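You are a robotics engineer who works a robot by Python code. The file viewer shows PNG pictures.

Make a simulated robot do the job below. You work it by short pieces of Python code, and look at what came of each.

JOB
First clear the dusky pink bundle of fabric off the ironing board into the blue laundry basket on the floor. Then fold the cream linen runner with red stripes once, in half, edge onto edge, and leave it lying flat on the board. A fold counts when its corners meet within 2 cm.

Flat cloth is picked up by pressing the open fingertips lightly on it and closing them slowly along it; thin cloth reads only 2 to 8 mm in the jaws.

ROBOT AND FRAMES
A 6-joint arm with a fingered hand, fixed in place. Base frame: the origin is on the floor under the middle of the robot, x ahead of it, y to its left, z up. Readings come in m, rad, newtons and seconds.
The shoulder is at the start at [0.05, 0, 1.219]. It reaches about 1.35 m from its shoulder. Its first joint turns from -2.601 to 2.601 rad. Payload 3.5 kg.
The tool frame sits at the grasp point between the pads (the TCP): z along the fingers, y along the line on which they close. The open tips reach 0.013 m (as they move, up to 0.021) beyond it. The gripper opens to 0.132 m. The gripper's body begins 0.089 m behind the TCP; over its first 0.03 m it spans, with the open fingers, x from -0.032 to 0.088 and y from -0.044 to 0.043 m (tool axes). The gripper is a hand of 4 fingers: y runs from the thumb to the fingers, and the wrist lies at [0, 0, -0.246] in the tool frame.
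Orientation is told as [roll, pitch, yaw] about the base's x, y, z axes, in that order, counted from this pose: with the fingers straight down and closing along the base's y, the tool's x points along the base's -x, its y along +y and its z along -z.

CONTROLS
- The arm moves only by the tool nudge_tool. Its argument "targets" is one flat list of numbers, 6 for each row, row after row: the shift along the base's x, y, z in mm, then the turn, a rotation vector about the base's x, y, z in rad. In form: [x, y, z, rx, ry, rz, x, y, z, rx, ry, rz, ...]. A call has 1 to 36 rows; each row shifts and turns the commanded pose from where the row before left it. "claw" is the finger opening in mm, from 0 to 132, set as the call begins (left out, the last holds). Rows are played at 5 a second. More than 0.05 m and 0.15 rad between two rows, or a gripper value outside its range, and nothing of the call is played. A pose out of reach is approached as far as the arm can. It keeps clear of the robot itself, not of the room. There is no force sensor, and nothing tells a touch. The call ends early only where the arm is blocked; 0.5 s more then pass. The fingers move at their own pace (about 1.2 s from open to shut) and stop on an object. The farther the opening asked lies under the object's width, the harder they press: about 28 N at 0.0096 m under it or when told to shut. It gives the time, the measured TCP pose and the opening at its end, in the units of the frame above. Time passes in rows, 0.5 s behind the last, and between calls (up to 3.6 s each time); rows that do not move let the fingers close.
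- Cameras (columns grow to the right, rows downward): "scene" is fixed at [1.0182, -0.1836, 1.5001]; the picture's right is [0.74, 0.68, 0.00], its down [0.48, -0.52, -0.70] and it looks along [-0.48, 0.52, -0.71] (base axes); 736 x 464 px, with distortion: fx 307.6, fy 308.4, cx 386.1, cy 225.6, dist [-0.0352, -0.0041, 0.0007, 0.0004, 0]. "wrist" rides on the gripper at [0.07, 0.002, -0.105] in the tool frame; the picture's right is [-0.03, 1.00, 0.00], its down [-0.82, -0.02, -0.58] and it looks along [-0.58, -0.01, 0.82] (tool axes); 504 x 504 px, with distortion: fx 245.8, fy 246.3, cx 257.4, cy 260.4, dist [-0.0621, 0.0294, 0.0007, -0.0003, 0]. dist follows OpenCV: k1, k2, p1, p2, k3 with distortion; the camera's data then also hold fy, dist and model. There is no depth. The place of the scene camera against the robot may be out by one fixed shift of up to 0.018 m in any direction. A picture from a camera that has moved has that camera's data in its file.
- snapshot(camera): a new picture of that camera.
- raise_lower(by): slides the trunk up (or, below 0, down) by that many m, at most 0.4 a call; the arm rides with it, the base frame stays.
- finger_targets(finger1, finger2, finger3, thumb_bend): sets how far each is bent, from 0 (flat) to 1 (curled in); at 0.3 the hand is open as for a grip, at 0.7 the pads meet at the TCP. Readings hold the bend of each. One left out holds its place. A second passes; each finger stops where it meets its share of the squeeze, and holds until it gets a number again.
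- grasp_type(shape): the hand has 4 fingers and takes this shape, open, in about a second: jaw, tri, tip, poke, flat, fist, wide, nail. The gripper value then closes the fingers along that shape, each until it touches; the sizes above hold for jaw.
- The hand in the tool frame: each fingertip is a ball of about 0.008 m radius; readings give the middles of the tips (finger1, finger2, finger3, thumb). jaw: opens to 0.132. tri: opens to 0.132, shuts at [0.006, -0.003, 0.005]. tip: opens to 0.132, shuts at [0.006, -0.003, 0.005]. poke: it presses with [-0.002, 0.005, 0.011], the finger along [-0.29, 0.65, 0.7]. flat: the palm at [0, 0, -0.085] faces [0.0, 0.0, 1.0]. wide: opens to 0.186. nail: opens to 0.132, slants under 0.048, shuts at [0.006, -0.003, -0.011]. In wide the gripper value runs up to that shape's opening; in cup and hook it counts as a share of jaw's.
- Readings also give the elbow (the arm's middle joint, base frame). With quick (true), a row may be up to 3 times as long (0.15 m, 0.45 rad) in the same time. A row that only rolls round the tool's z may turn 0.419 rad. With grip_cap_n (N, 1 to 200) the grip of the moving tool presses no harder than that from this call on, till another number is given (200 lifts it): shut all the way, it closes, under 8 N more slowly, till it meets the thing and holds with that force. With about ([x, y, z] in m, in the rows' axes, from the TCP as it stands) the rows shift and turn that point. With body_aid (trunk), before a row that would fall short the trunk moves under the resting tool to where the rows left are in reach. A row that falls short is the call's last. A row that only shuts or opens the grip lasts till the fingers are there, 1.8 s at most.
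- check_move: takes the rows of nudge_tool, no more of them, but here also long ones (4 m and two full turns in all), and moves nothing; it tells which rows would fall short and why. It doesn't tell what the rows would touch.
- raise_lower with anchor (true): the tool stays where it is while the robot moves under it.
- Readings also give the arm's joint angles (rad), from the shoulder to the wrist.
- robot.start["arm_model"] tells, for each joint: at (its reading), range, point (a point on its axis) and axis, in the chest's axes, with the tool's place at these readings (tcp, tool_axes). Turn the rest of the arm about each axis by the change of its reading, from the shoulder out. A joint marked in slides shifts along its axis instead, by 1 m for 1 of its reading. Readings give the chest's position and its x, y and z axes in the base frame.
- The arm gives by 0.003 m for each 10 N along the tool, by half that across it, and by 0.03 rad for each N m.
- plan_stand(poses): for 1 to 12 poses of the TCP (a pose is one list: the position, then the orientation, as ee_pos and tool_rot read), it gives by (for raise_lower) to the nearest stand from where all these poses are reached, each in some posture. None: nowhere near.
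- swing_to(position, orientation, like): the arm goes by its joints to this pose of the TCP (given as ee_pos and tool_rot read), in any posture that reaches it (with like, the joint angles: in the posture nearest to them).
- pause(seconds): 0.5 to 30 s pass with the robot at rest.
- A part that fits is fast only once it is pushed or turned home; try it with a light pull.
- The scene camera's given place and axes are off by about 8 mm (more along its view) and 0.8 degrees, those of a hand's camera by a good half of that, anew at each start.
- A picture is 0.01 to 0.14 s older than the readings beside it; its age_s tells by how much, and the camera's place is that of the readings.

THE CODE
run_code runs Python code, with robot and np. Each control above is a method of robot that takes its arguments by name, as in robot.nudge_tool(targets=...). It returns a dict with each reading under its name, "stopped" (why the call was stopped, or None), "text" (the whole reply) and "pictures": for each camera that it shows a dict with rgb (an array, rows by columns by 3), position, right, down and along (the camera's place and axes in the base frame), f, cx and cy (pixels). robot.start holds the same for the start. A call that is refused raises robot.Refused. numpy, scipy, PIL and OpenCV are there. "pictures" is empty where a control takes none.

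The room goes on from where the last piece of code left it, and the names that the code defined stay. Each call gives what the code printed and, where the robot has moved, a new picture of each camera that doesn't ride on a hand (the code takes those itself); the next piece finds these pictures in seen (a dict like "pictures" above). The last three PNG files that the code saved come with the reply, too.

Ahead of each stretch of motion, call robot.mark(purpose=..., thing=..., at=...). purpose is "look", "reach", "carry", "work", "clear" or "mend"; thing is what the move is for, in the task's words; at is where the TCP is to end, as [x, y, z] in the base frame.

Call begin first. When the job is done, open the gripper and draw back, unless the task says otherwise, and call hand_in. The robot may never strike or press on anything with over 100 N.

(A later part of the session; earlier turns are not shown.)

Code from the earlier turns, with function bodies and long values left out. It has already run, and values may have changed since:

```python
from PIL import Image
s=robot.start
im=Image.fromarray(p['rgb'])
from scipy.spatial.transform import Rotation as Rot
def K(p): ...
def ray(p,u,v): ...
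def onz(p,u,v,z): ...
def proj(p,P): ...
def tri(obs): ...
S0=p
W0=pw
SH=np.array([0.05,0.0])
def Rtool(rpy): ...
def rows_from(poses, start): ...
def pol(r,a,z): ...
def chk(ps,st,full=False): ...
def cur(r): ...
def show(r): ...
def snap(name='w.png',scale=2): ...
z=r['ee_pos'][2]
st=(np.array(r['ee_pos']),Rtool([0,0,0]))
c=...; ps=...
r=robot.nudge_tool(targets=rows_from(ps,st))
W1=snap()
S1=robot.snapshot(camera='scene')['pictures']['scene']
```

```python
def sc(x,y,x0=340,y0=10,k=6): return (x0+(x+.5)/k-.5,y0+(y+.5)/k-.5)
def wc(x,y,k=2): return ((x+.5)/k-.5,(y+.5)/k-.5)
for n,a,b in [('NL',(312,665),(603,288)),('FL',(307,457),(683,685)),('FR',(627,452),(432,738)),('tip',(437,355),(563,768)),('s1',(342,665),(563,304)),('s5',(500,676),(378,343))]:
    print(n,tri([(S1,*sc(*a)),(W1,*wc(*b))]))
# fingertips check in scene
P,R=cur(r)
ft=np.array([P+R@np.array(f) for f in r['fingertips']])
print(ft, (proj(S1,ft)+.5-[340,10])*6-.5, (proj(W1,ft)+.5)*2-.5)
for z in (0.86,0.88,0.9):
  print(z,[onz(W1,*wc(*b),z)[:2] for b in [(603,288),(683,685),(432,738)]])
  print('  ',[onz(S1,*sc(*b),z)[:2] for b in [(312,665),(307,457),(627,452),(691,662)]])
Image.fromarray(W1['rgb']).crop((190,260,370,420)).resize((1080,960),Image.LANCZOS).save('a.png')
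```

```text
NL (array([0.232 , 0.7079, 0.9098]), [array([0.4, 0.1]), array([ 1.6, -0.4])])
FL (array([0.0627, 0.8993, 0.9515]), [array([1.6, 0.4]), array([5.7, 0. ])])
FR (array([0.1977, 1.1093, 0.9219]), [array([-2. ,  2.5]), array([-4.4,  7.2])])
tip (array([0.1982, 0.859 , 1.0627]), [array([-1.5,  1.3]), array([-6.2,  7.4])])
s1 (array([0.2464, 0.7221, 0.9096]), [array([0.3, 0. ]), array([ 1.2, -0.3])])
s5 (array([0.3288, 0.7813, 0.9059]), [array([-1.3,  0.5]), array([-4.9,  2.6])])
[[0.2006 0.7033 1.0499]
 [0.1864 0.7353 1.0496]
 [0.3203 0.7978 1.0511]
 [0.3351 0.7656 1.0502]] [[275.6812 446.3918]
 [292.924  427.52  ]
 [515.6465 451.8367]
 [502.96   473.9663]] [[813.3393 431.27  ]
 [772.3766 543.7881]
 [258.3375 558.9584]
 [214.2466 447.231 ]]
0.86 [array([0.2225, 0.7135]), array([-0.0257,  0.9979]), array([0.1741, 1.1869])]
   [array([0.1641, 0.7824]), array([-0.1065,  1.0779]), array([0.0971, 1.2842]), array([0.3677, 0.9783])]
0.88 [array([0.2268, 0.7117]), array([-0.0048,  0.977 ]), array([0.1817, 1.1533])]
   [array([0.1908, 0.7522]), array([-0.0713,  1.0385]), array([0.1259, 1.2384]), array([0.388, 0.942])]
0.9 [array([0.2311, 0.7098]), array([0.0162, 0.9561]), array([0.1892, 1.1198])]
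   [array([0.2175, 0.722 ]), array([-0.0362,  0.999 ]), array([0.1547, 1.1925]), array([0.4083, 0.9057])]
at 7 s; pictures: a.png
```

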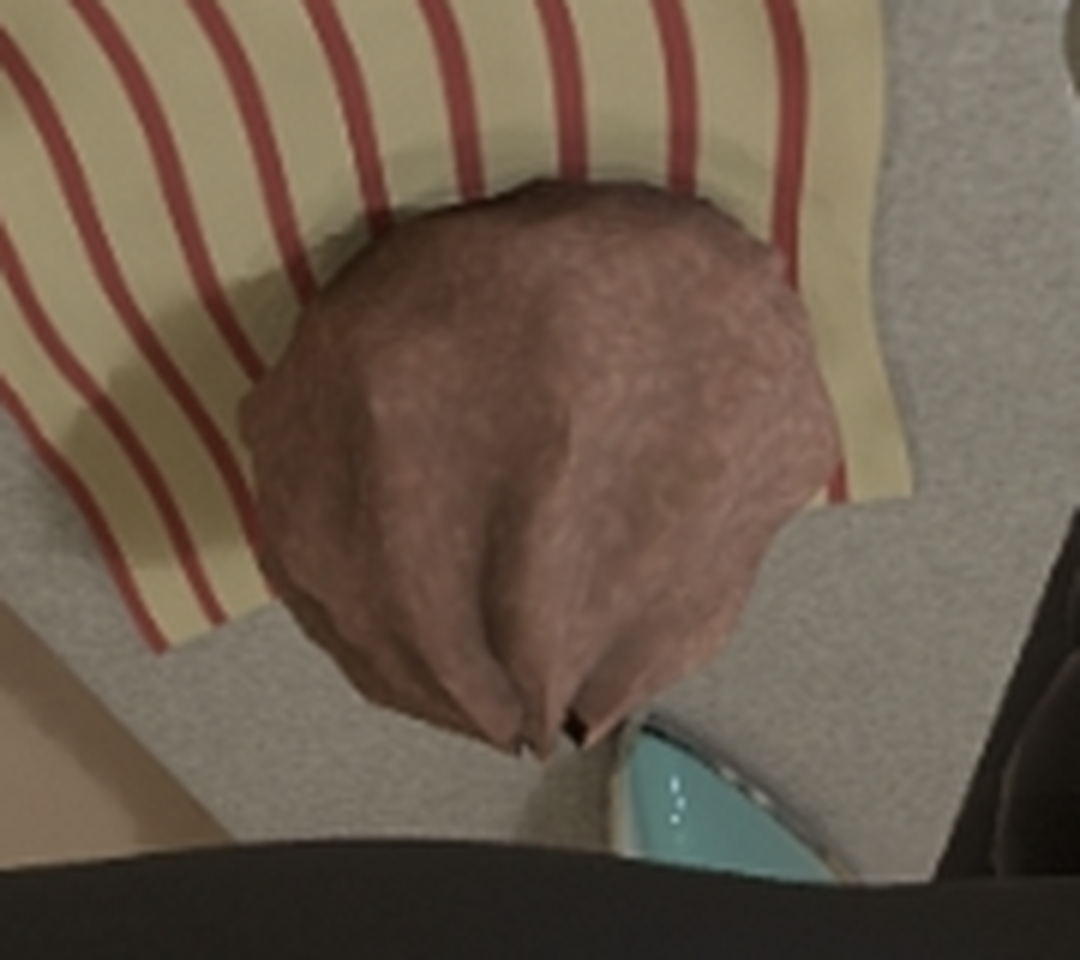

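```python
from PIL import ImageDraw
def crop(p,box,k,name,pts=None,gain=1.0):
    a=np.clip(p['rgb'].astype(float)*gain,0,255).astype(np.uint8)
    i=Image.fromarray(a).crop(box).resize(((box[2]-box[0])*k,(box[3]-box[1])*k),Image.BICUBIC)
    if pts is not None:
        d=ImageDraw.Draw(i)
        for q in pts:
            x,y=(q[0]-box[0]+.5)*k-.5,(q[1]-box[1]+.5)*k-.5
            d.line([x-6,y,x+6,y],fill=(0,255,255));d.line([x,y-6,x,y+6],fill=(0,255,255))
    i.save(name)
r1=r
ft0=np.array([np.array(s['ee_pos'])+Rtool(s['tool_rot'])@np.array(f) for f in s['fingertips']])
print(proj(S0,ft0))
crop(S0,(430,270,540,360),10,'a.png',proj(S0,ft0),1.4)
crop(S1,(370,40,450,100),14,'b.png',proj(S1,ft),1.4)
crop(W1,(50,170,460,330),3,'c.png',proj(W1,ft),1.3)
```

```text
[[491.9428 282.168 ]
 [507.2321 292.1983]
 [468.4487 345.614 ]
 [451.694  333.0096]]
at 7 s; pictures: a.png, b.png, c.png
```

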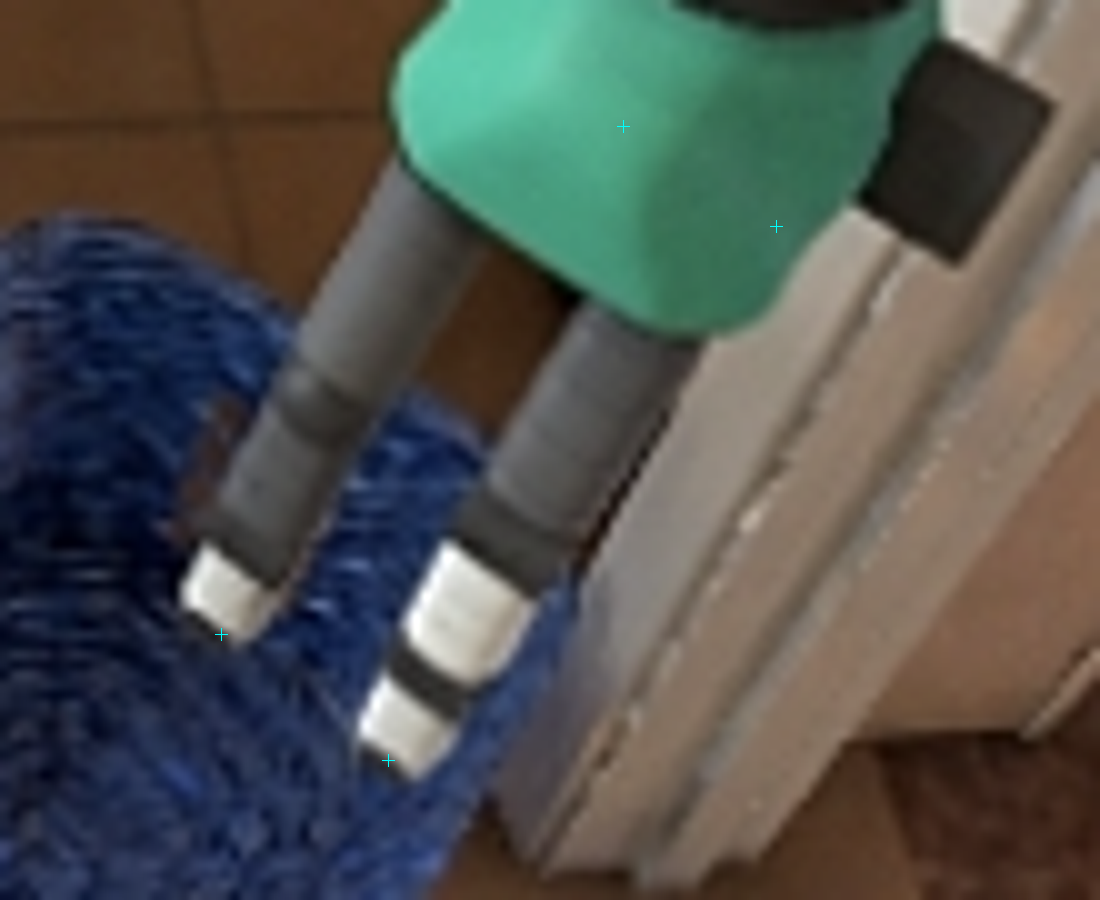

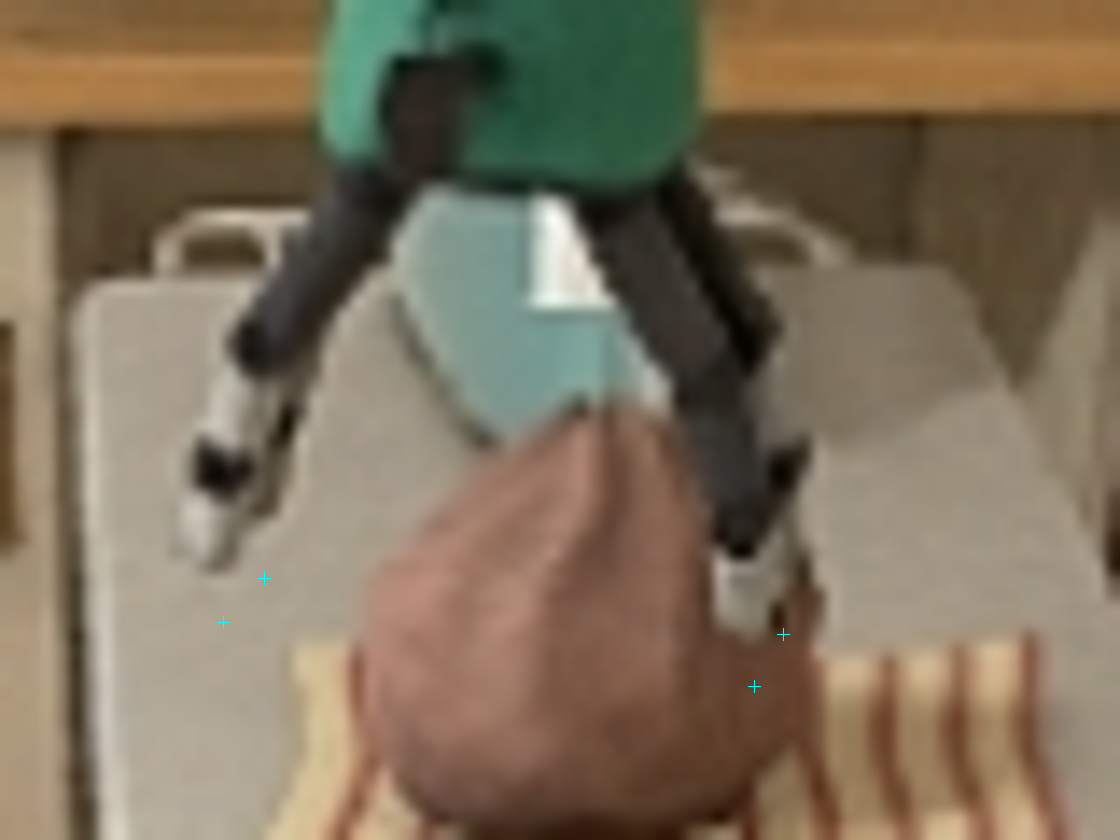

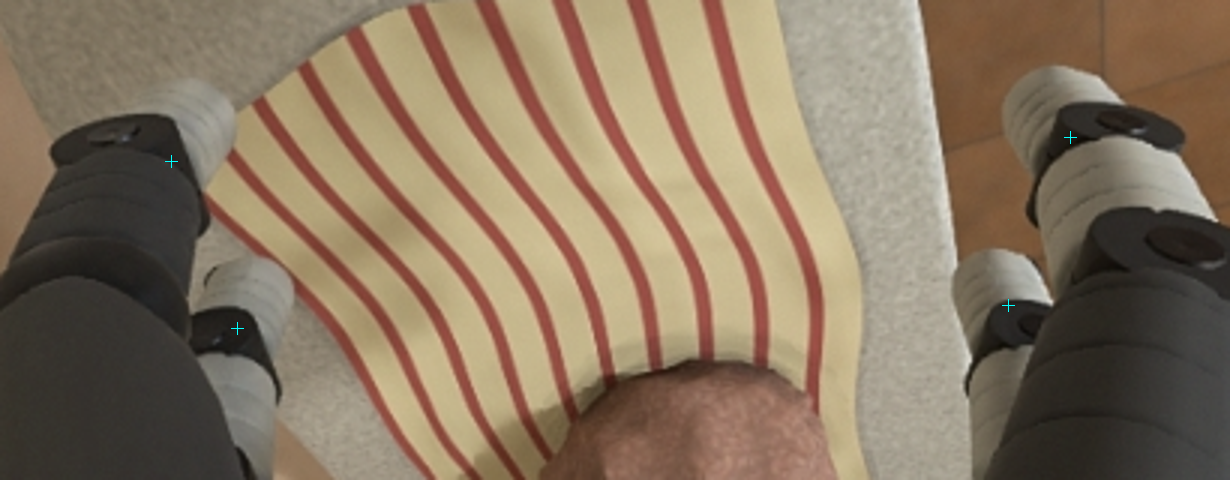

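```python
f0=[(283,152),(415,273),(520,375),(627,273),(208,283),(47,153)]
f1=[(833,125),(673,192),(833,290),(985,238)]
F0=np.array([onz(W0,*wc(*b),0) for b in f0]);F1=np.array([onz(W1,*wc(*b),0) for b in f1])
print(F0,F1,proj(S1,F0),proj(S1,F1))
crop(S1,(320,320,560,464),5,'a.png',proj(S1,F0),1.8)
crop(S1,(250,160,460,320),5,'b.png',proj(S1,F1),1.8)
crop(W0,(0,0,400,260),3,'c.png',[wc(*b) for b in f0],1.6)
```

```text
[[ 0.8218 -0.2568  0.    ]
 [ 1.0281 -0.0468  0.    ]
 [ 1.243   0.1592  0.    ]
 [ 1.0386  0.378   0.    ]
 [ 1.03   -0.4737  0.    ]
 [ 0.8154 -0.6768  0.    ]] [[-0.2222  0.3706  0.    ]
 [-0.0052  0.5799  0.    ]
 [-0.4316  0.59    0.    ]
 [-0.65    0.3872  0.    ]] [[334.6012 491.8001]
 [412.55   487.108 ]
 [490.2303 483.8194]
 [474.9838 399.4647]
 [327.7807 605.4019]
 [237.3106 602.1155]] [[301.1278 252.1671]
 [348.67   251.3159]
 [308.6485 218.799 ]
 [266.602  219.0068]]
at 7 s; pictures: a.png, b.png, c.png
```

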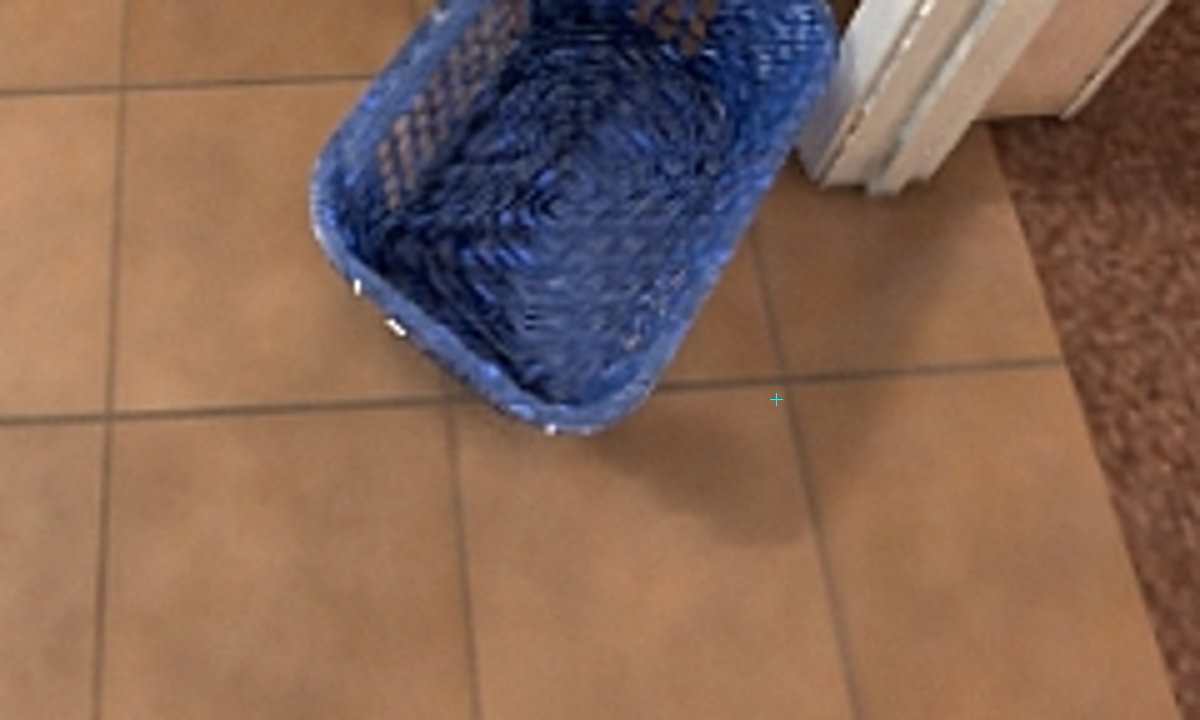

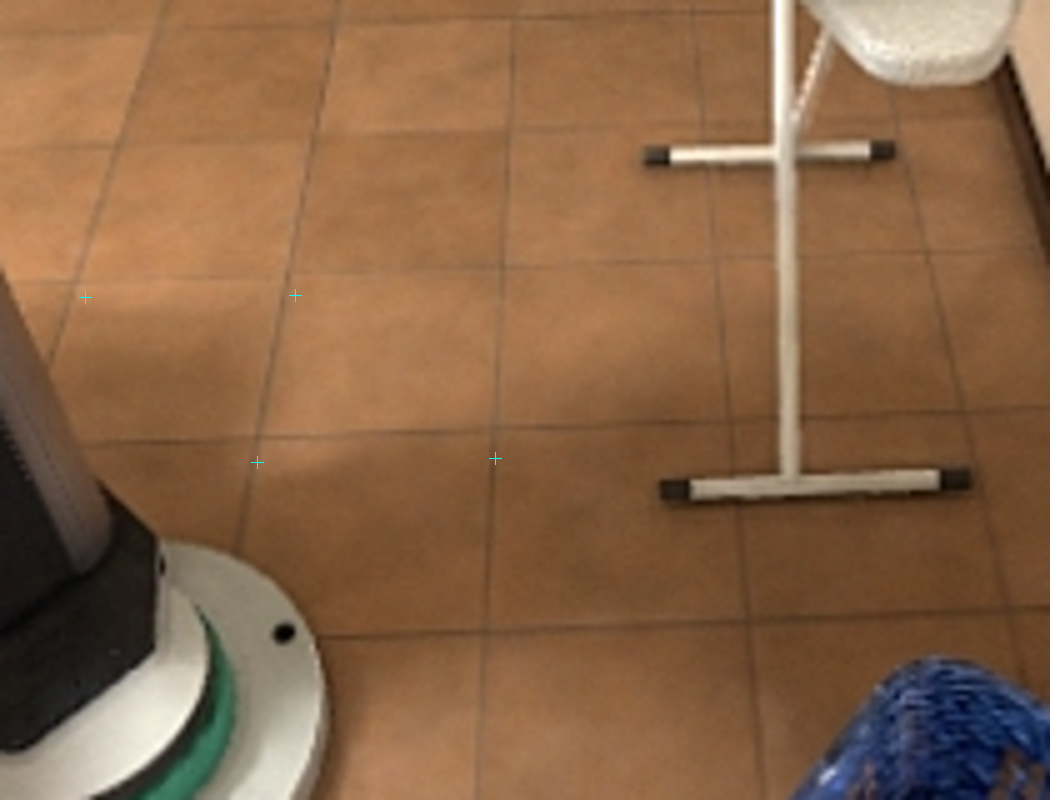

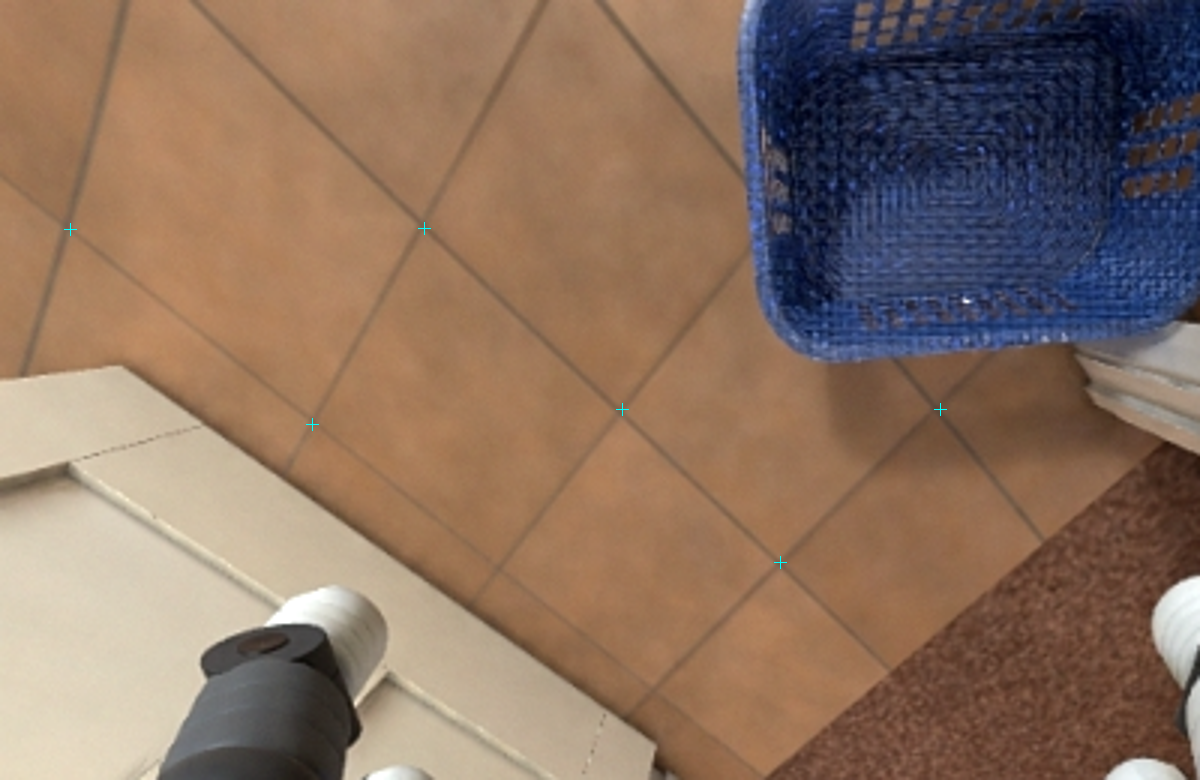

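```python
from scipy.optimize import least_squares
def corr(p,x,Rt=None):
    # x: shift(3), rot(3); for wrist in tool axes, else in base axes
    q=dict(p);M=np.eye(3) if Rt is None else Rt
    dR=Rot.from_rotvec(M@x[3:6]).as_matrix()
    q['position']=np.array(p['position'])+M@x[:3]
    for k in('right','down','along'): q[k]=dR@np.array(p[k])
    return q
W0['Rt']=Rtool(s['tool_rot']);W1['Rt']=Rtool(r1['tool_rot'])
gs=[(sc(x,y,250,160,5),ij) for (x,y),ij in [((495,427),(0,0)),((260,437),(-1,0)),((730,419),(1,0)),((967,410),(2,0)),((503,267),(0,1)),((288,275),(-1,1)),((78,282),(-2,1)),((718,259),(1,1)),((929,252),(2,1)),((511,132),(0,2)),((316,138),(-1,2)),((120,145),(-2,2)),((485,631),(0,-1)),((748,620),(1,-1)),((1009,608),(2,-1)),((515,18),(0,3))]]
gs+=[(sc(x,y,320,320,5),ij) for (x,y),ij in [((122,89),(0,-2)),((108,415),(0,-3)),((448,398),(1,-3)),((786,379),(2,-3))]]
gw=[(W0,wc(*b),ij) for b,ij in [((627,273),(2,-3)),((520,375),(2,-4)),((415,273),(1,-4)),((283,152),(0,-4)),((208,283),(0,-5)),((47,153),(-1,-5))]]
gw+=[(W1,wc(*b),ij) for b,ij in [((833,125),(-1,0)),((673,192),(0,0)),((833,290),(-1,1)),((985,238),(-2,1))]]
known_s=[(ft0[3],sc(228,605,430,270,10)),(ft0[2],sc(402,735,430,270,10)),(ft[0],sc(207,535,370,40,14)),(ft[3],sc(745,605,370,40,14))]
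known_w=[(W1,ft[i],sc(*b,50,170,3)) for i,b in enumerate([(1050,115),(997,290),(252,298),(185,127)])]
pairs=[[('S',sc(*a)),(W1,wc(*b))] for a,b in [((312,665),(603,288)),((307,457),(683,685)),((627,452),(432,738)),((342,665),(563,304)),((500,676),(378,343))]]
def cams(x,c): return corr(S1,x[:6]) if isinstance(c,str) else corr(c,x[6:12],c['Rt'])
def res(x):
    o=[];g=x[12:16]
    G=lambda ij: np.array([g[0]+g[3]*(ij[0]*np.cos(g[2])-ij[1]*np.sin(g[2])),g[1]+g[3]*(ij[0]*np.sin(g[2])+ij[1]*np.cos(g[2])),0])
    S=cams(x,'S')
    for uv,ij in gs:o+=list((proj(S,G(ij))[0]-uv)/0.5)
    for c,uv,ij in gw:o+=list((proj(cams(x,c),G(ij))[0]-uv)/1.0)
    for P,uv in known_s:o+=list((proj(S,P)[0]-uv)/1.0)
    for c,P,uv in known_w:o+=list((proj(cams(x,c),P)[0]-uv)/3.0)
    for k,pr in enumerate(pairs):
        for c,uv in pr:o+=list((proj(cams(x,c),x[16+3*k:19+3*k])[0]-uv)/0.7)
    o+=list(x[:3]/0.012)+list(x[3:6]/0.012)+list(x[6:9]/0.004)+list(x[9:12]/0.007)
    return np.array(o)
def solve():
    x0=np.r_[np.zeros(12),-0.005,0.58,0.785,0.3,np.concatenate([tri([(cams(np.zeros(12),c),*uv) for c,uv in pr])[0] for pr in pairs])]
    so=least_squares(res,x0,loss='soft_l1');return so
so=solve();X=so.x
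print(X[:6],X[6:12],X[12:16]);print(X[16:].reshape(-1,3));print(np.round(so.fun,1))
S=cams(X,'S');W1c=cams(X,W1)
print('tip',tri([(S,*sc(437,358)),(W1c,*wc(558,762))]))
```

```text
[-0.0038  0.0061 -0.0042 -0.0148 -0.0072 -0.0033] [-0.0009 -0.001  -0.006  -0.001  -0.0065 -0.01  ] [-0.0153  0.5884  0.7852  0.2995]
[[ 0.225   0.7143  0.8812]
 [-0.0218  0.99    0.876 ]
 [ 0.1724  1.1725  0.8786]
 [ 0.2407  0.7305  0.8802]
 [ 0.3284  0.7924  0.8781]]
[ 0.2  1.  -0.3  0.5  0.3  0.6 -1.2  0.6  0.3 -0.5  0.8 -0.6 -0.6 -0.3
 -0.6 -0.3 -0.6 -0.4 -0.2 -0.5 -0.1 -0.2  0.3 -0.1  0.3  0.3  0.2  0.3
 -0.1  0.7  0.6 -0.   0.6 -0.9  0.2  0.3  0.5  0.3 -0.4  0.  -1.1 -0.5
  0.4  0.4 -0.   1.2 -0.1 -0.7  1.  -0.5 -0.4  0.  -0.7  1.9  0.6  1.9
  0.2 -0.3  0.6 -2.4  0.2 -0.1 -0.3 -0.4  0.3  0.   0.3 -0.5  0.6  0.1
 -0.1 -1.  -0.5  0.   0.2  0.5 -0.7 -0.1 -0.1  0.   0.3  0.1  0.1 -0.
  0.  -0.   0.  -0.  -0.1 -0.  -0.   0.  -0.6  0.2 -0.1  0.1 -0.3  0.5
 -0.3 -1.2 -0.6 -0.3 -0.2 -0.2 -1.5 -0.1 -0.9 -1.4]
tip (array([0.1428, 0.9479, 1.0056]), [array([ 0.4, -0.3]), array([ 1. , -1.3])])
at 7 s; pictures: none, as the robot has not moved
```

```python
print(tri([(S,*sc(433,455)),(W1c,*wc(560,664))]))
for z in (0.92,0.93,0.94,0.95):
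    a,b=onz(S,*sc(335,452),z),onz(S,*sc(532,445),z);c,d=onz(W1c,*wc(461,668),z),onz(W1c,*wc(660,672),z)
    print(z,(a+b)/2,np.linalg.norm(a-b),(c+d)/2,np.linalg.norm(c-d))
print('near base',onz(W1c,*wc(565,580),0.89),onz(S,*sc(430,540),0.882))
print('iron tip',onz(W1c,*wc(593,760),0.88))
print('board nose',onz(S,*sc(500,965),0.878),onz(S,*sc(660,960),0.878), 'edges',onz(S,*sc(235,660),0.878),onz(S,*sc(757,650),0.878))
print('basket',[onz(S,*sc(*b,320,320,5),0.27)[:2] for b in [(318,200),(580,425),(835,40)]],onz(S,*sc(940,665,250,160,5),0.27), onz(S,*sc(560,205,320,320,5),0.01),onz(cams(X,W0),*sc(945,185,0,0,3),0.01))
print(tri([(S,*sc(590,420,320,320,5)),(cams(X,W0),*sc(800,345,0,0,3))]))
```

```text
(array([0.1388, 0.9489, 0.9317]), [array([-0.4,  0.2]), array([-1.2,  0.7])])
0.92 [0.1133 0.9856 0.92  ] 0.1552928127852851 [0.1259 0.9664 0.92  ] 0.15802878690102604
0.93 [0.1289 0.9654 0.93  ] 0.15259641461990128 [0.1325 0.9549 0.93  ] 0.1515731511129209
0.94 [0.1446 0.9452 0.94  ] 0.14990001645451764 [0.1391 0.9435 0.94  ] 0.14511751532481587
0.95 [0.1602 0.925  0.95  ] 0.14720361828913378 [0.1457 0.9321 0.95  ] 0.1386618795367108
near base [0.1525 0.903  0.89  ] [0.1628 0.9229 0.882 ]
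iron tip [-0.0057  1.1404  0.88  ]
board nose [0.5324 0.5303 0.878 ] [0.5962 0.5945 0.878 ] edges [0.1779 0.6895 0.878 ] [0.4396 0.9465 0.878 ]
basket [array([0.6983, 0.1435]), array([0.945 , 0.1523]), array([0.9316, 0.5321])] [0.6784 0.5317 0.27  ] [0.8042 0.362  0.01  ] [0.8044 0.3583 0.01  ]
(array([0.948 , 0.1832, 0.1923]), [array([1.1, 0.2]), array([-0.6, -1.4])])
at 7 s; pictures: none, as the robot has not moved
```

```python
def line(st,p1,R1,N,ease=False):
    p0,R0=st;rv=Rot.from_matrix(R1@R0.T).as_rotvec();out=[]
    for t in np.linspace(0,1,N+1)[1:]:
        if ease: t=0.5*t+0.5*(3*t*t-2*t**3)
        out.append((p0+(np.array(p1)-p0)*t,Rot.from_rotvec(rv*t).as_matrix()@R0))
    return out
robot.mark(purpose='reach',thing='dusky pink bundle of fabric',at=[0.139,0.948,0.93])
r=robot.grasp_type(shape='wide');show(r);print(r['fingertips'])
cmd=(ps[-1][0].copy(),ps[-1][1].copy())
ps=line(cmd,[0.139,0.948,cmd[0][2]],Rtool([0,0,2.0]),7,True)
c=chk(ps,cmd);print(c);assert c.startswith('every')
r=robot.nudge_tool(targets=rows_from(ps,cmd));cmd=ps[-1];show(r)
W2=snap();W2['Rt']=Rtool(r['tool_rot']);r2=r
S2=robot.snapshot(camera='scene')['pictures']['scene'];crop(S2,(360,20,480,140),8,'a.png',None,1.2)
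```

```text
{'time': 8.1, 'ee_pos': [0.2607, 0.7504, 1.0554], 'tool_rot': [-0.002, -0.003, 1.999], 'grip_width': 0.1835, 'joint angles': [-1.297, 0.0, 0.131, 0.169, 0.002, -1.567, -2.271], 'trunk travel left (down, up)': [-0.967, 0.003], 'chest position': [-0.0008, 0.0001, 1.3016], 'stopped': None}
[[0.0173, 0.1, -0.0111], [-0.0185, 0.1008, -0.011], [-0.0183, -0.1002, -0.0103], [0.0175, -0.1016, -0.0139]]
every row is in reach
{'time': 10.0, 'ee_pos': [0.1397, 0.9463, 1.0562], 'tool_rot': [-0.002, -0.002, 1.999], 'grip_width': 0.186, 'joint angles': [-1.477, 0.0, 0.216, 0.253, 0.0, -1.569, -2.091], 'trunk travel left (down, up)': [-0.967, 0.003], 'chest position': [-0.0008, -0.0001, 1.3016], 'stopped': None}
at 10 s; pictures: scene, w.png, a.png
```

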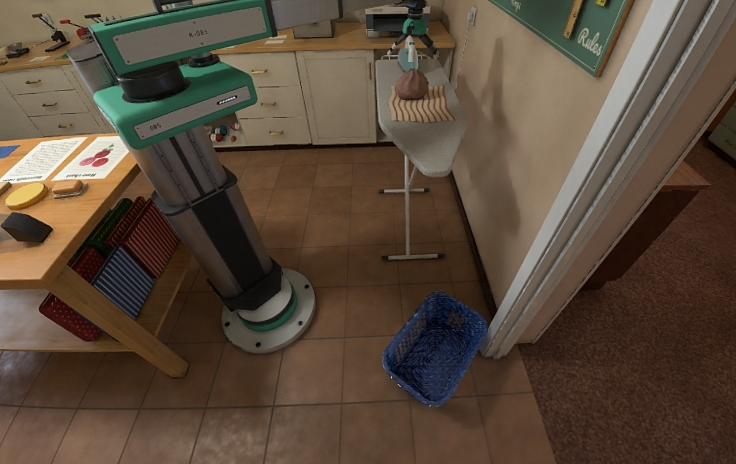

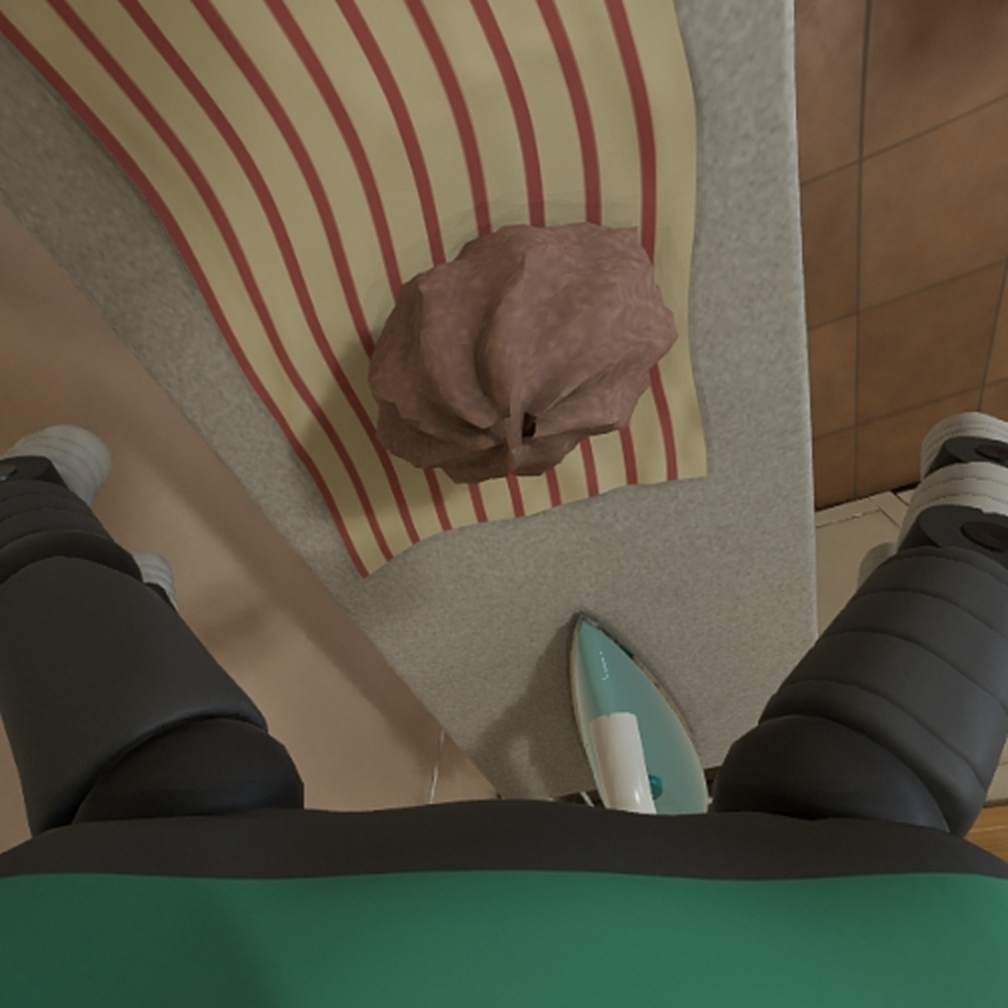

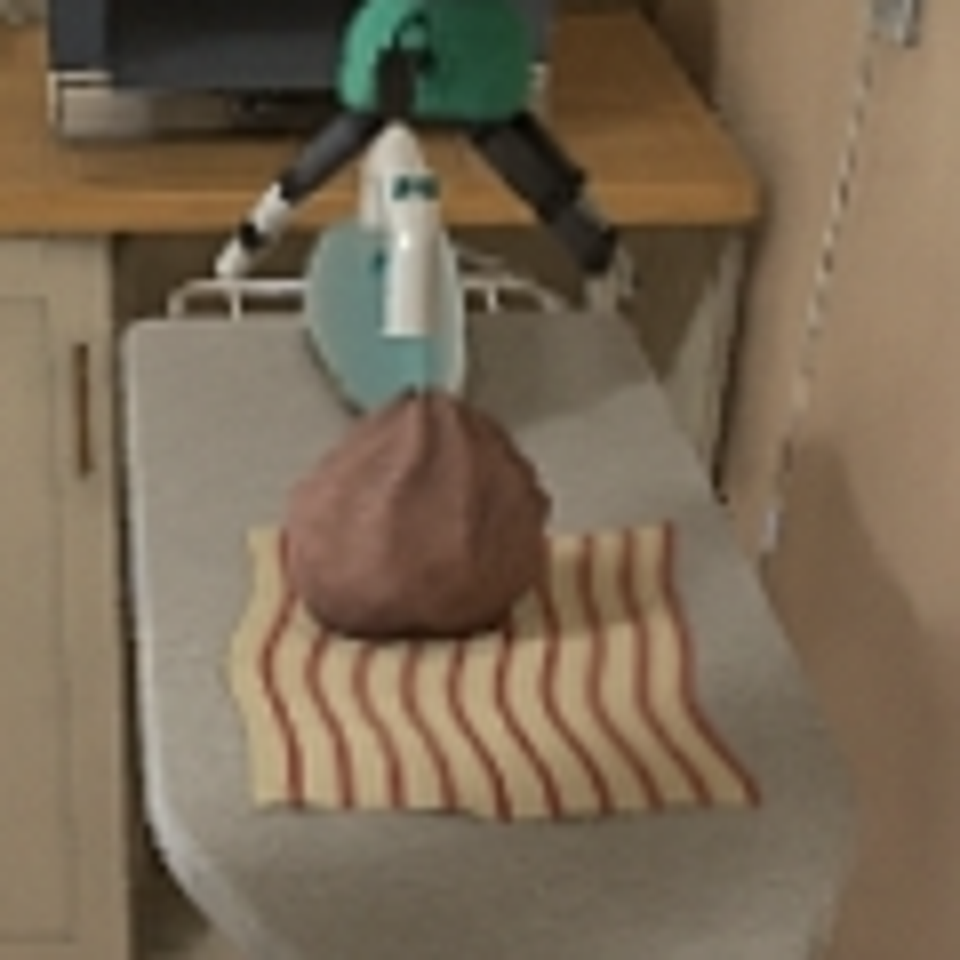

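```python
pairs[1].append((W2,wc(707,476)));pairs[2].append((W2,wc(365,577)))
pairs.append([(W1,wc(592,759)),(W2,wc(582,612))])
pairs.append([(W1,sc(575,728,190,260,6)),(W2,wc(529,425))])
gw+=[(W2,wc(862,157),(-1,1))] if 0 else []
print(onz(cams(X,W2),*wc(862,157),0),onz(cams(X,W2),*wc(858,312),0))
so=solve();X=so.x
print(X[:6],X[6:12],X[12:16]);print(X[16:].reshape(-1,3));print(np.round(so.fun[76:],1))
S=cams(X,'S');W2c=cams(X,W2)
P,R=cur(r2)
for b in [(370,385),(677,330),(530,225),(480,483),(635,228),(620,428)]:
    q=onz(W2c,*wc(*b),0.935);print(b,q,R.T@(q-P))
```

```text
[-0.4386  0.583   0.    ] [-0.652   0.7999  0.    ]
[-0.0034  0.0064 -0.004  -0.0149 -0.0075 -0.0021] [-0.001  -0.0012 -0.0058 -0.0011 -0.0063 -0.0132] [-0.0153  0.5871  0.7868  0.2995]
[[ 0.225   0.7142  0.881 ]
 [-0.0201  0.9858  0.8785]
 [ 0.1708  1.1705  0.8787]
 [ 0.2406  0.7304  0.88  ]
 [ 0.3282  0.7925  0.8781]
 [-0.0007  1.1307  0.8842]
 [ 0.1328  0.9495  1.0043]]
[-0.4 -0.  -0.1  0.   0.3 -0.2  0.5 -0.1 -0.3  0.  -0.3 -0.   0.4 -0.3
 -0.4  0.2  0.2  0.   0.  -0.  -0.4  0.1 -0.1  0.1  0.3 -0.  -0.2  0.
  0.2 -0.  -0.1  0.  -0.3  0.5 -0.3 -1.2 -0.6 -0.2 -0.2 -0.3 -1.5 -0.2
 -0.9 -1.9]
(370, 385) [0.1975 0.9896 0.935 ] [-0.0151 -0.0703  0.1214]
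(677, 330) [0.0759 0.9076 0.935 ] [0.009  0.0743 0.121 ]
(530, 225) [0.1547 0.897  0.935 ] [0.0513 0.0071 0.1211]
(480, 483) [0.1283 1.0199 0.935 ] [-0.0714 -0.0199  0.1214]
(635, 228) [0.1149 0.8803 0.935 ] [0.05   0.0502 0.121 ]
(620, 428) [0.0749 0.9605 0.935 ] [-0.0396  0.0533  0.1212]
at 10 s; pictures: none, as the robot has not moved
```

```python
r=robot.raise_lower(by=-0.130);show(r)
r=robot.nudge_tool(targets=[0,0,0,0,0,0],claw=0,grip_cap_n=15);show(r);print(r['fingertips'],r['bend'])
W3=snap()
S3=robot.snapshot(camera='scene')['pictures']['scene'];crop(S3,(360,20,480,140),8,'a.png',None,1.2)
```

```text
{'time': 12.0, 'ee_pos': [0.1382, 0.9479, 0.9267], 'tool_rot': [-0.002, -0.003, 1.999], 'grip_width': 0.186, 'joint angles': [-1.477, 0.0, 0.218, 0.253, 0.0, -1.567, -2.093], 'trunk travel left (down, up)': [-0.837, 0.133], 'chest position': [-0.0002, -0.0005, 1.1723], 'stopped': None}
{'time': 16.3, 'ee_pos': [0.1383, 0.9478, 0.9271], 'tool_rot': [-0.002, 0.0, 1.995], 'grip_width': 0.1192, 'joint angles': [-1.477, 0.0, 0.218, 0.253, 0.0, -1.569, -2.089], 'trunk travel left (down, up)': [-0.837, 0.133], 'chest position': [-0.0002, -0.0009, 1.1723], 'stopped': None}
[[0.0179, 0.0646, 0.0085], [-0.0183, 0.0575, 0.0088], [-0.0179, -0.0706, 0.0053], [0.0191, -0.0576, 0.0076]] [0.35, 0.4, 0.32, 0.36]
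at 16 s; pictures: scene, w.png, a.png
```

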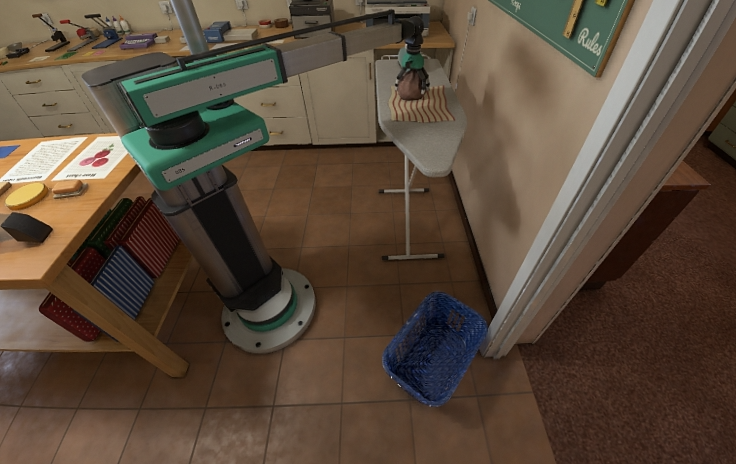

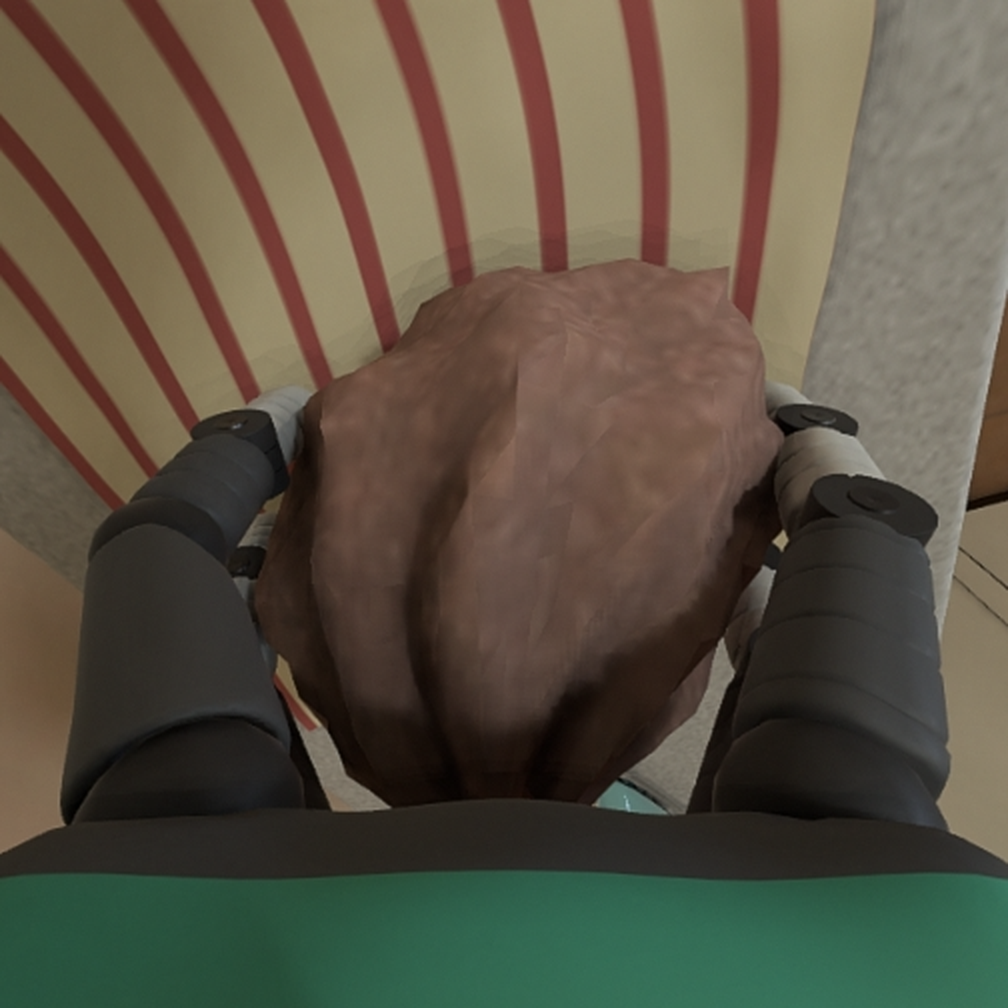

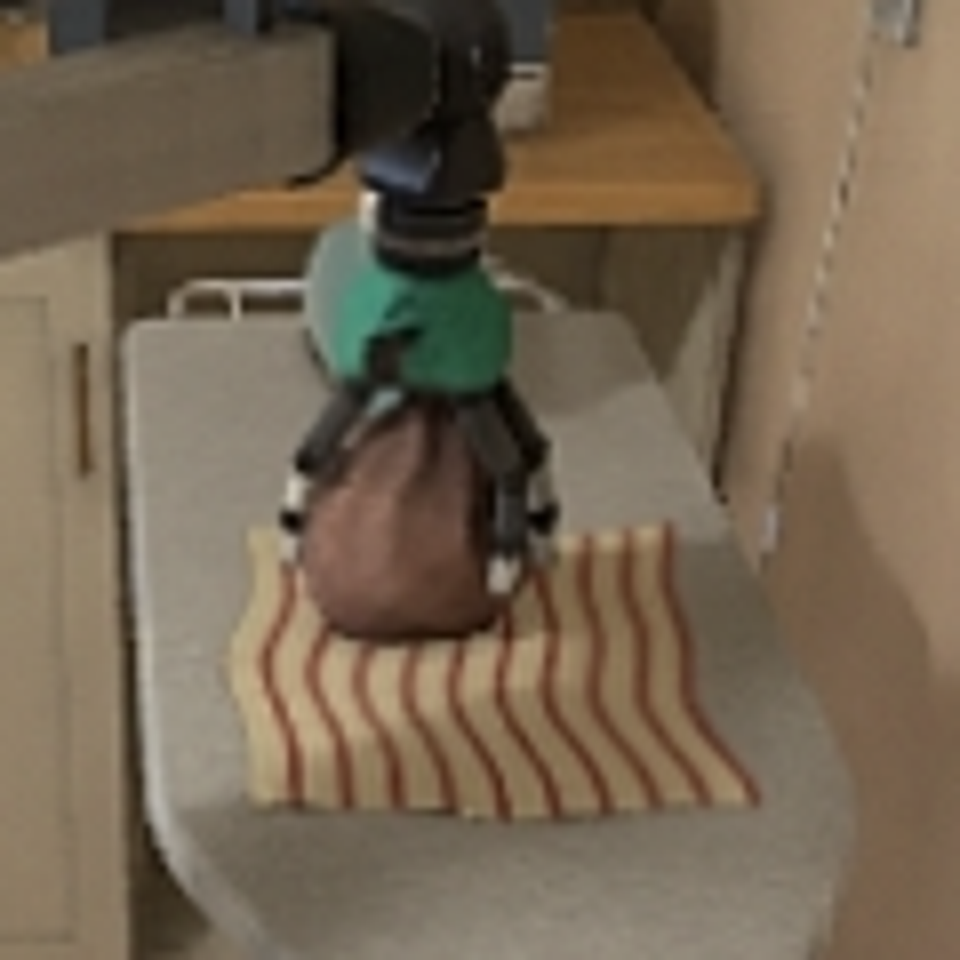

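```python
robot.mark(purpose='carry',thing='dusky pink bundle of fabric',at=[0.805,0.36,0.13])
r=robot.raise_lower(by=0.10);show(r);print(r['fingertips'],r['bend'])
W4=snap()
S4=robot.snapshot(camera='scene')['pictures']['scene'];crop(S4,(360,20,480,140),8,'a.png',None,1.2)
```

```text
{'time': 18.0, 'ee_pos': [0.1398, 0.9481, 1.0265], 'tool_rot': [-0.002, -0.004, 1.998], 'grip_width': 0.1099, 'joint angles': [-1.477, 0.0, 0.218, 0.253, 0.0, -1.567, -2.093], 'trunk travel left (down, up)': [-0.937, 0.033], 'chest position': [-0.0001, -0.0008, 1.2715], 'stopped': None}
[[0.018, 0.056, 0.01], [-0.0179, 0.0485, 0.0101], [-0.0178, -0.0635, 0.0083], [0.0194, -0.0514, 0.0091]] [0.4, 0.45, 0.36, 0.39]
at 18 s; pictures: scene, w.png, a.png
```

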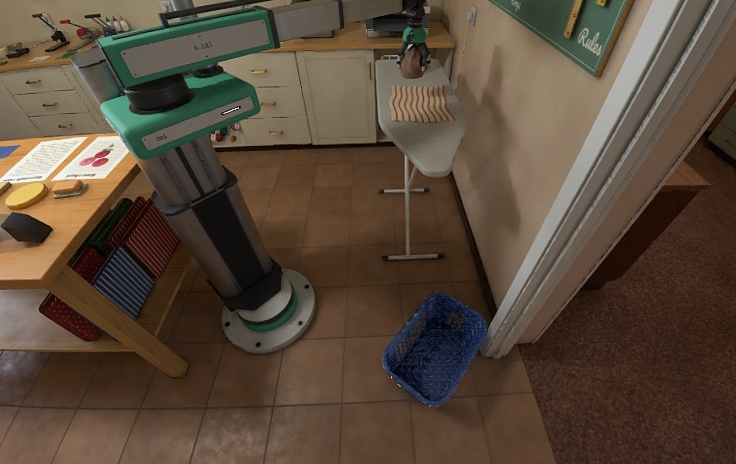

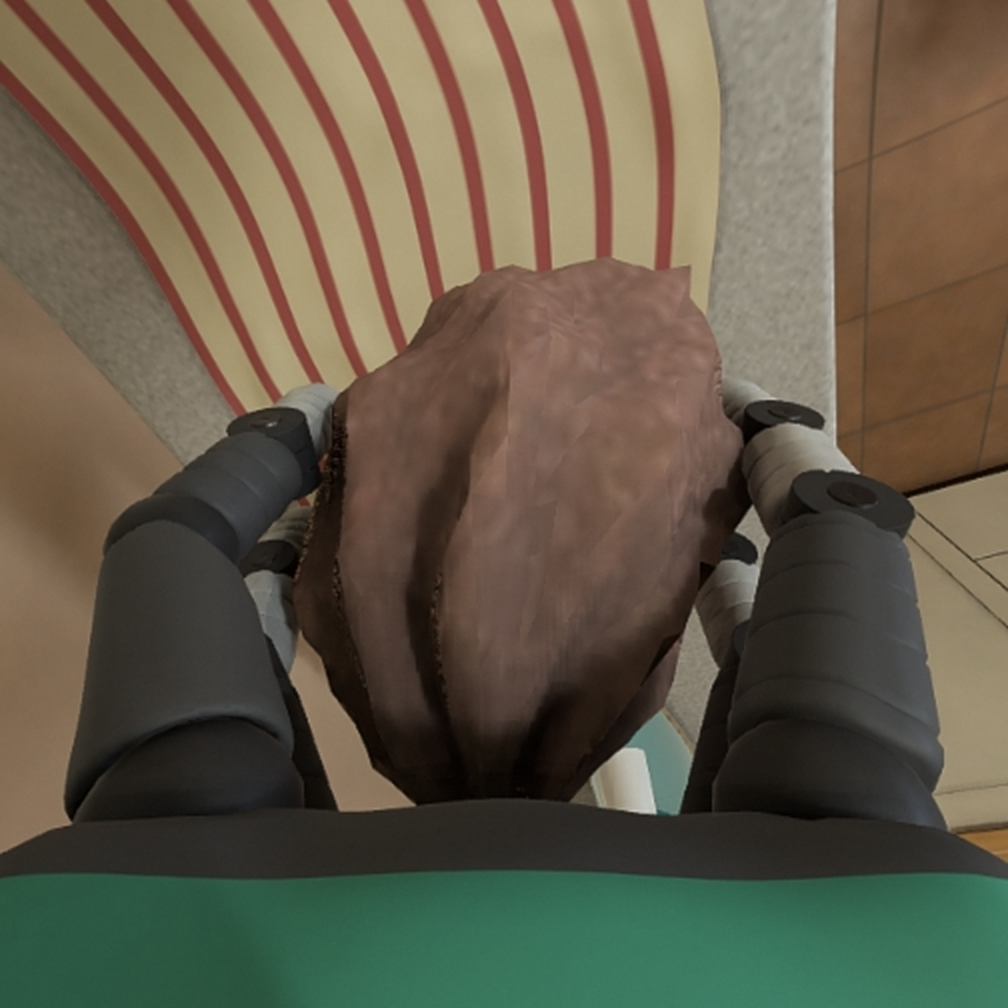

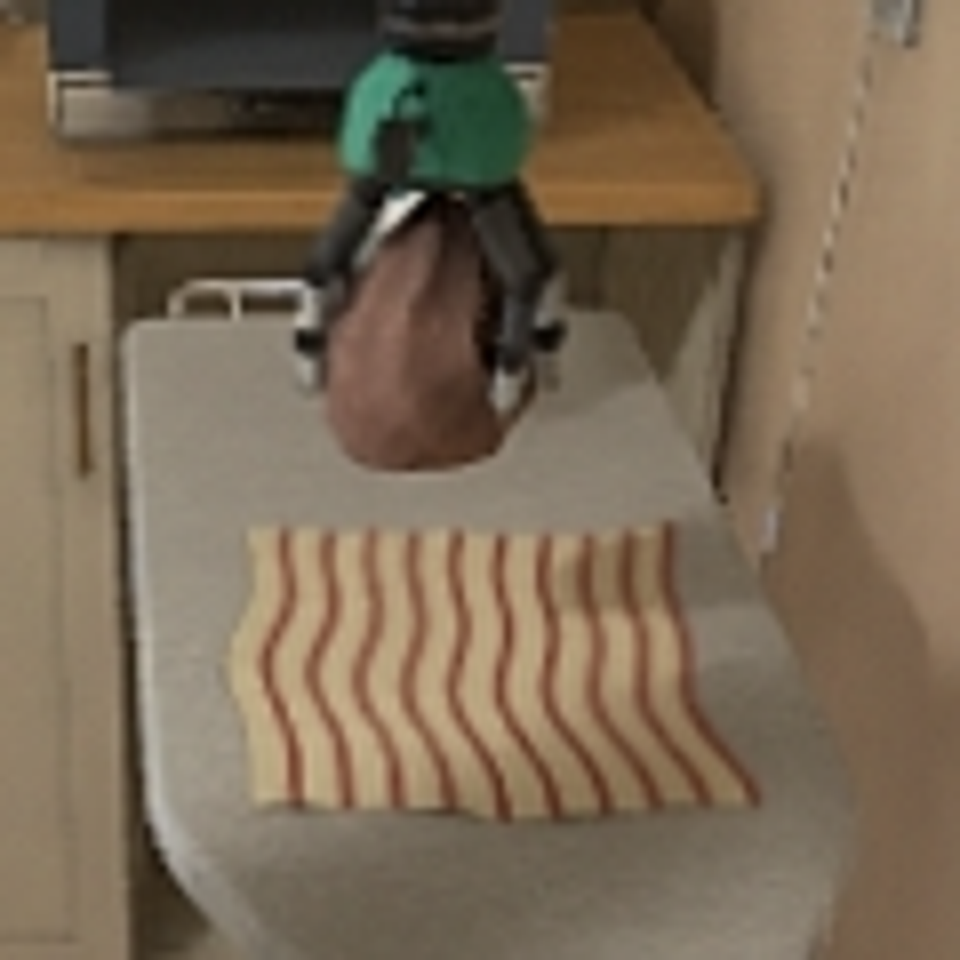

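```python
def topol(p): return np.hypot(p[0]-SH[0],p[1]),np.arctan2(p[1],p[0]-SH[0])
def arc(st,p1,R1,N):
    p0,R0=st;r0,a0=topol(p0);r1_,a1=topol(p1);rv=Rot.from_matrix(R1@R0.T).as_rotvec();out=[]
    for t in np.linspace(0,1,N+1)[1:]:
        t=0.6*t+0.4*(3*t*t-2*t**3)
        out.append((pol(r0+(r1_-r0)*t,a0+(a1-a0)*t,p0[2]+(p1[2]-p0[2])*t),Rot.from_rotvec(rv*t).as_matrix()@R0))
    return out
cmd=(np.array([0.139,0.948,1.026]),cmd[1])
for N in range(25,36):
    ps=arc(cmd,[0.803,0.362,1.026],Rtool([0,0,0.05]),N)
    c=chk(ps,cmd);print(N,c)
    if c.startswith('every'):break
assert c.startswith('every')
r=robot.nudge_tool(targets=rows_from(ps,cmd));cmd=ps[-1];show(r)
W5=snap();W5['Rt']=Rtool(r['tool_rot'])
```

```text
25 would fall short: row 16 (row 16: the arm can't take that pose from this posture; short by 0.011 m and 0.017 rad; another posture of the arm reaches the last pose; with body_aid the robot looks for a place from which the rows are in reach)
26 would fall short: row 16 (row 16: the arm can't take that pose from this posture; short by 0.011 m and 0.017 rad; another posture of the arm reaches the last pose; with body_aid the robot looks for a place from which the rows are in reach)
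27 would fall short: row 16 (row 16: the arm can't take that pose from this posture; short by 0.011 m and 0.017 rad; another posture of the arm reaches the last pose; with body_aid the robot looks for a place from which the rows are in reach)
28 would fall short: row 16 (row 16: the arm can't take that pose from this posture; short by 0.01 m and 0.017 rad; another posture of the arm reaches the last pose; with body_aid the robot looks for a place from which the rows are in reach)
29 every row is in reach
{'time': 24.2, 'ee_pos': [0.8025, 0.3608, 1.0257], 'tool_rot': [0.0, -0.005, 0.053], 'grip_width': 0.0774, 'joint angles': [-0.447, 0.0, 0.162, 0.192, -0.002, -1.567, -1.178], 'trunk travel left (down, up)': [-0.937, 0.033], 'chest position': [-0.0001, -0.0007, 1.2715], 'stopped': None}
at 24 s; pictures: scene, w.png
```

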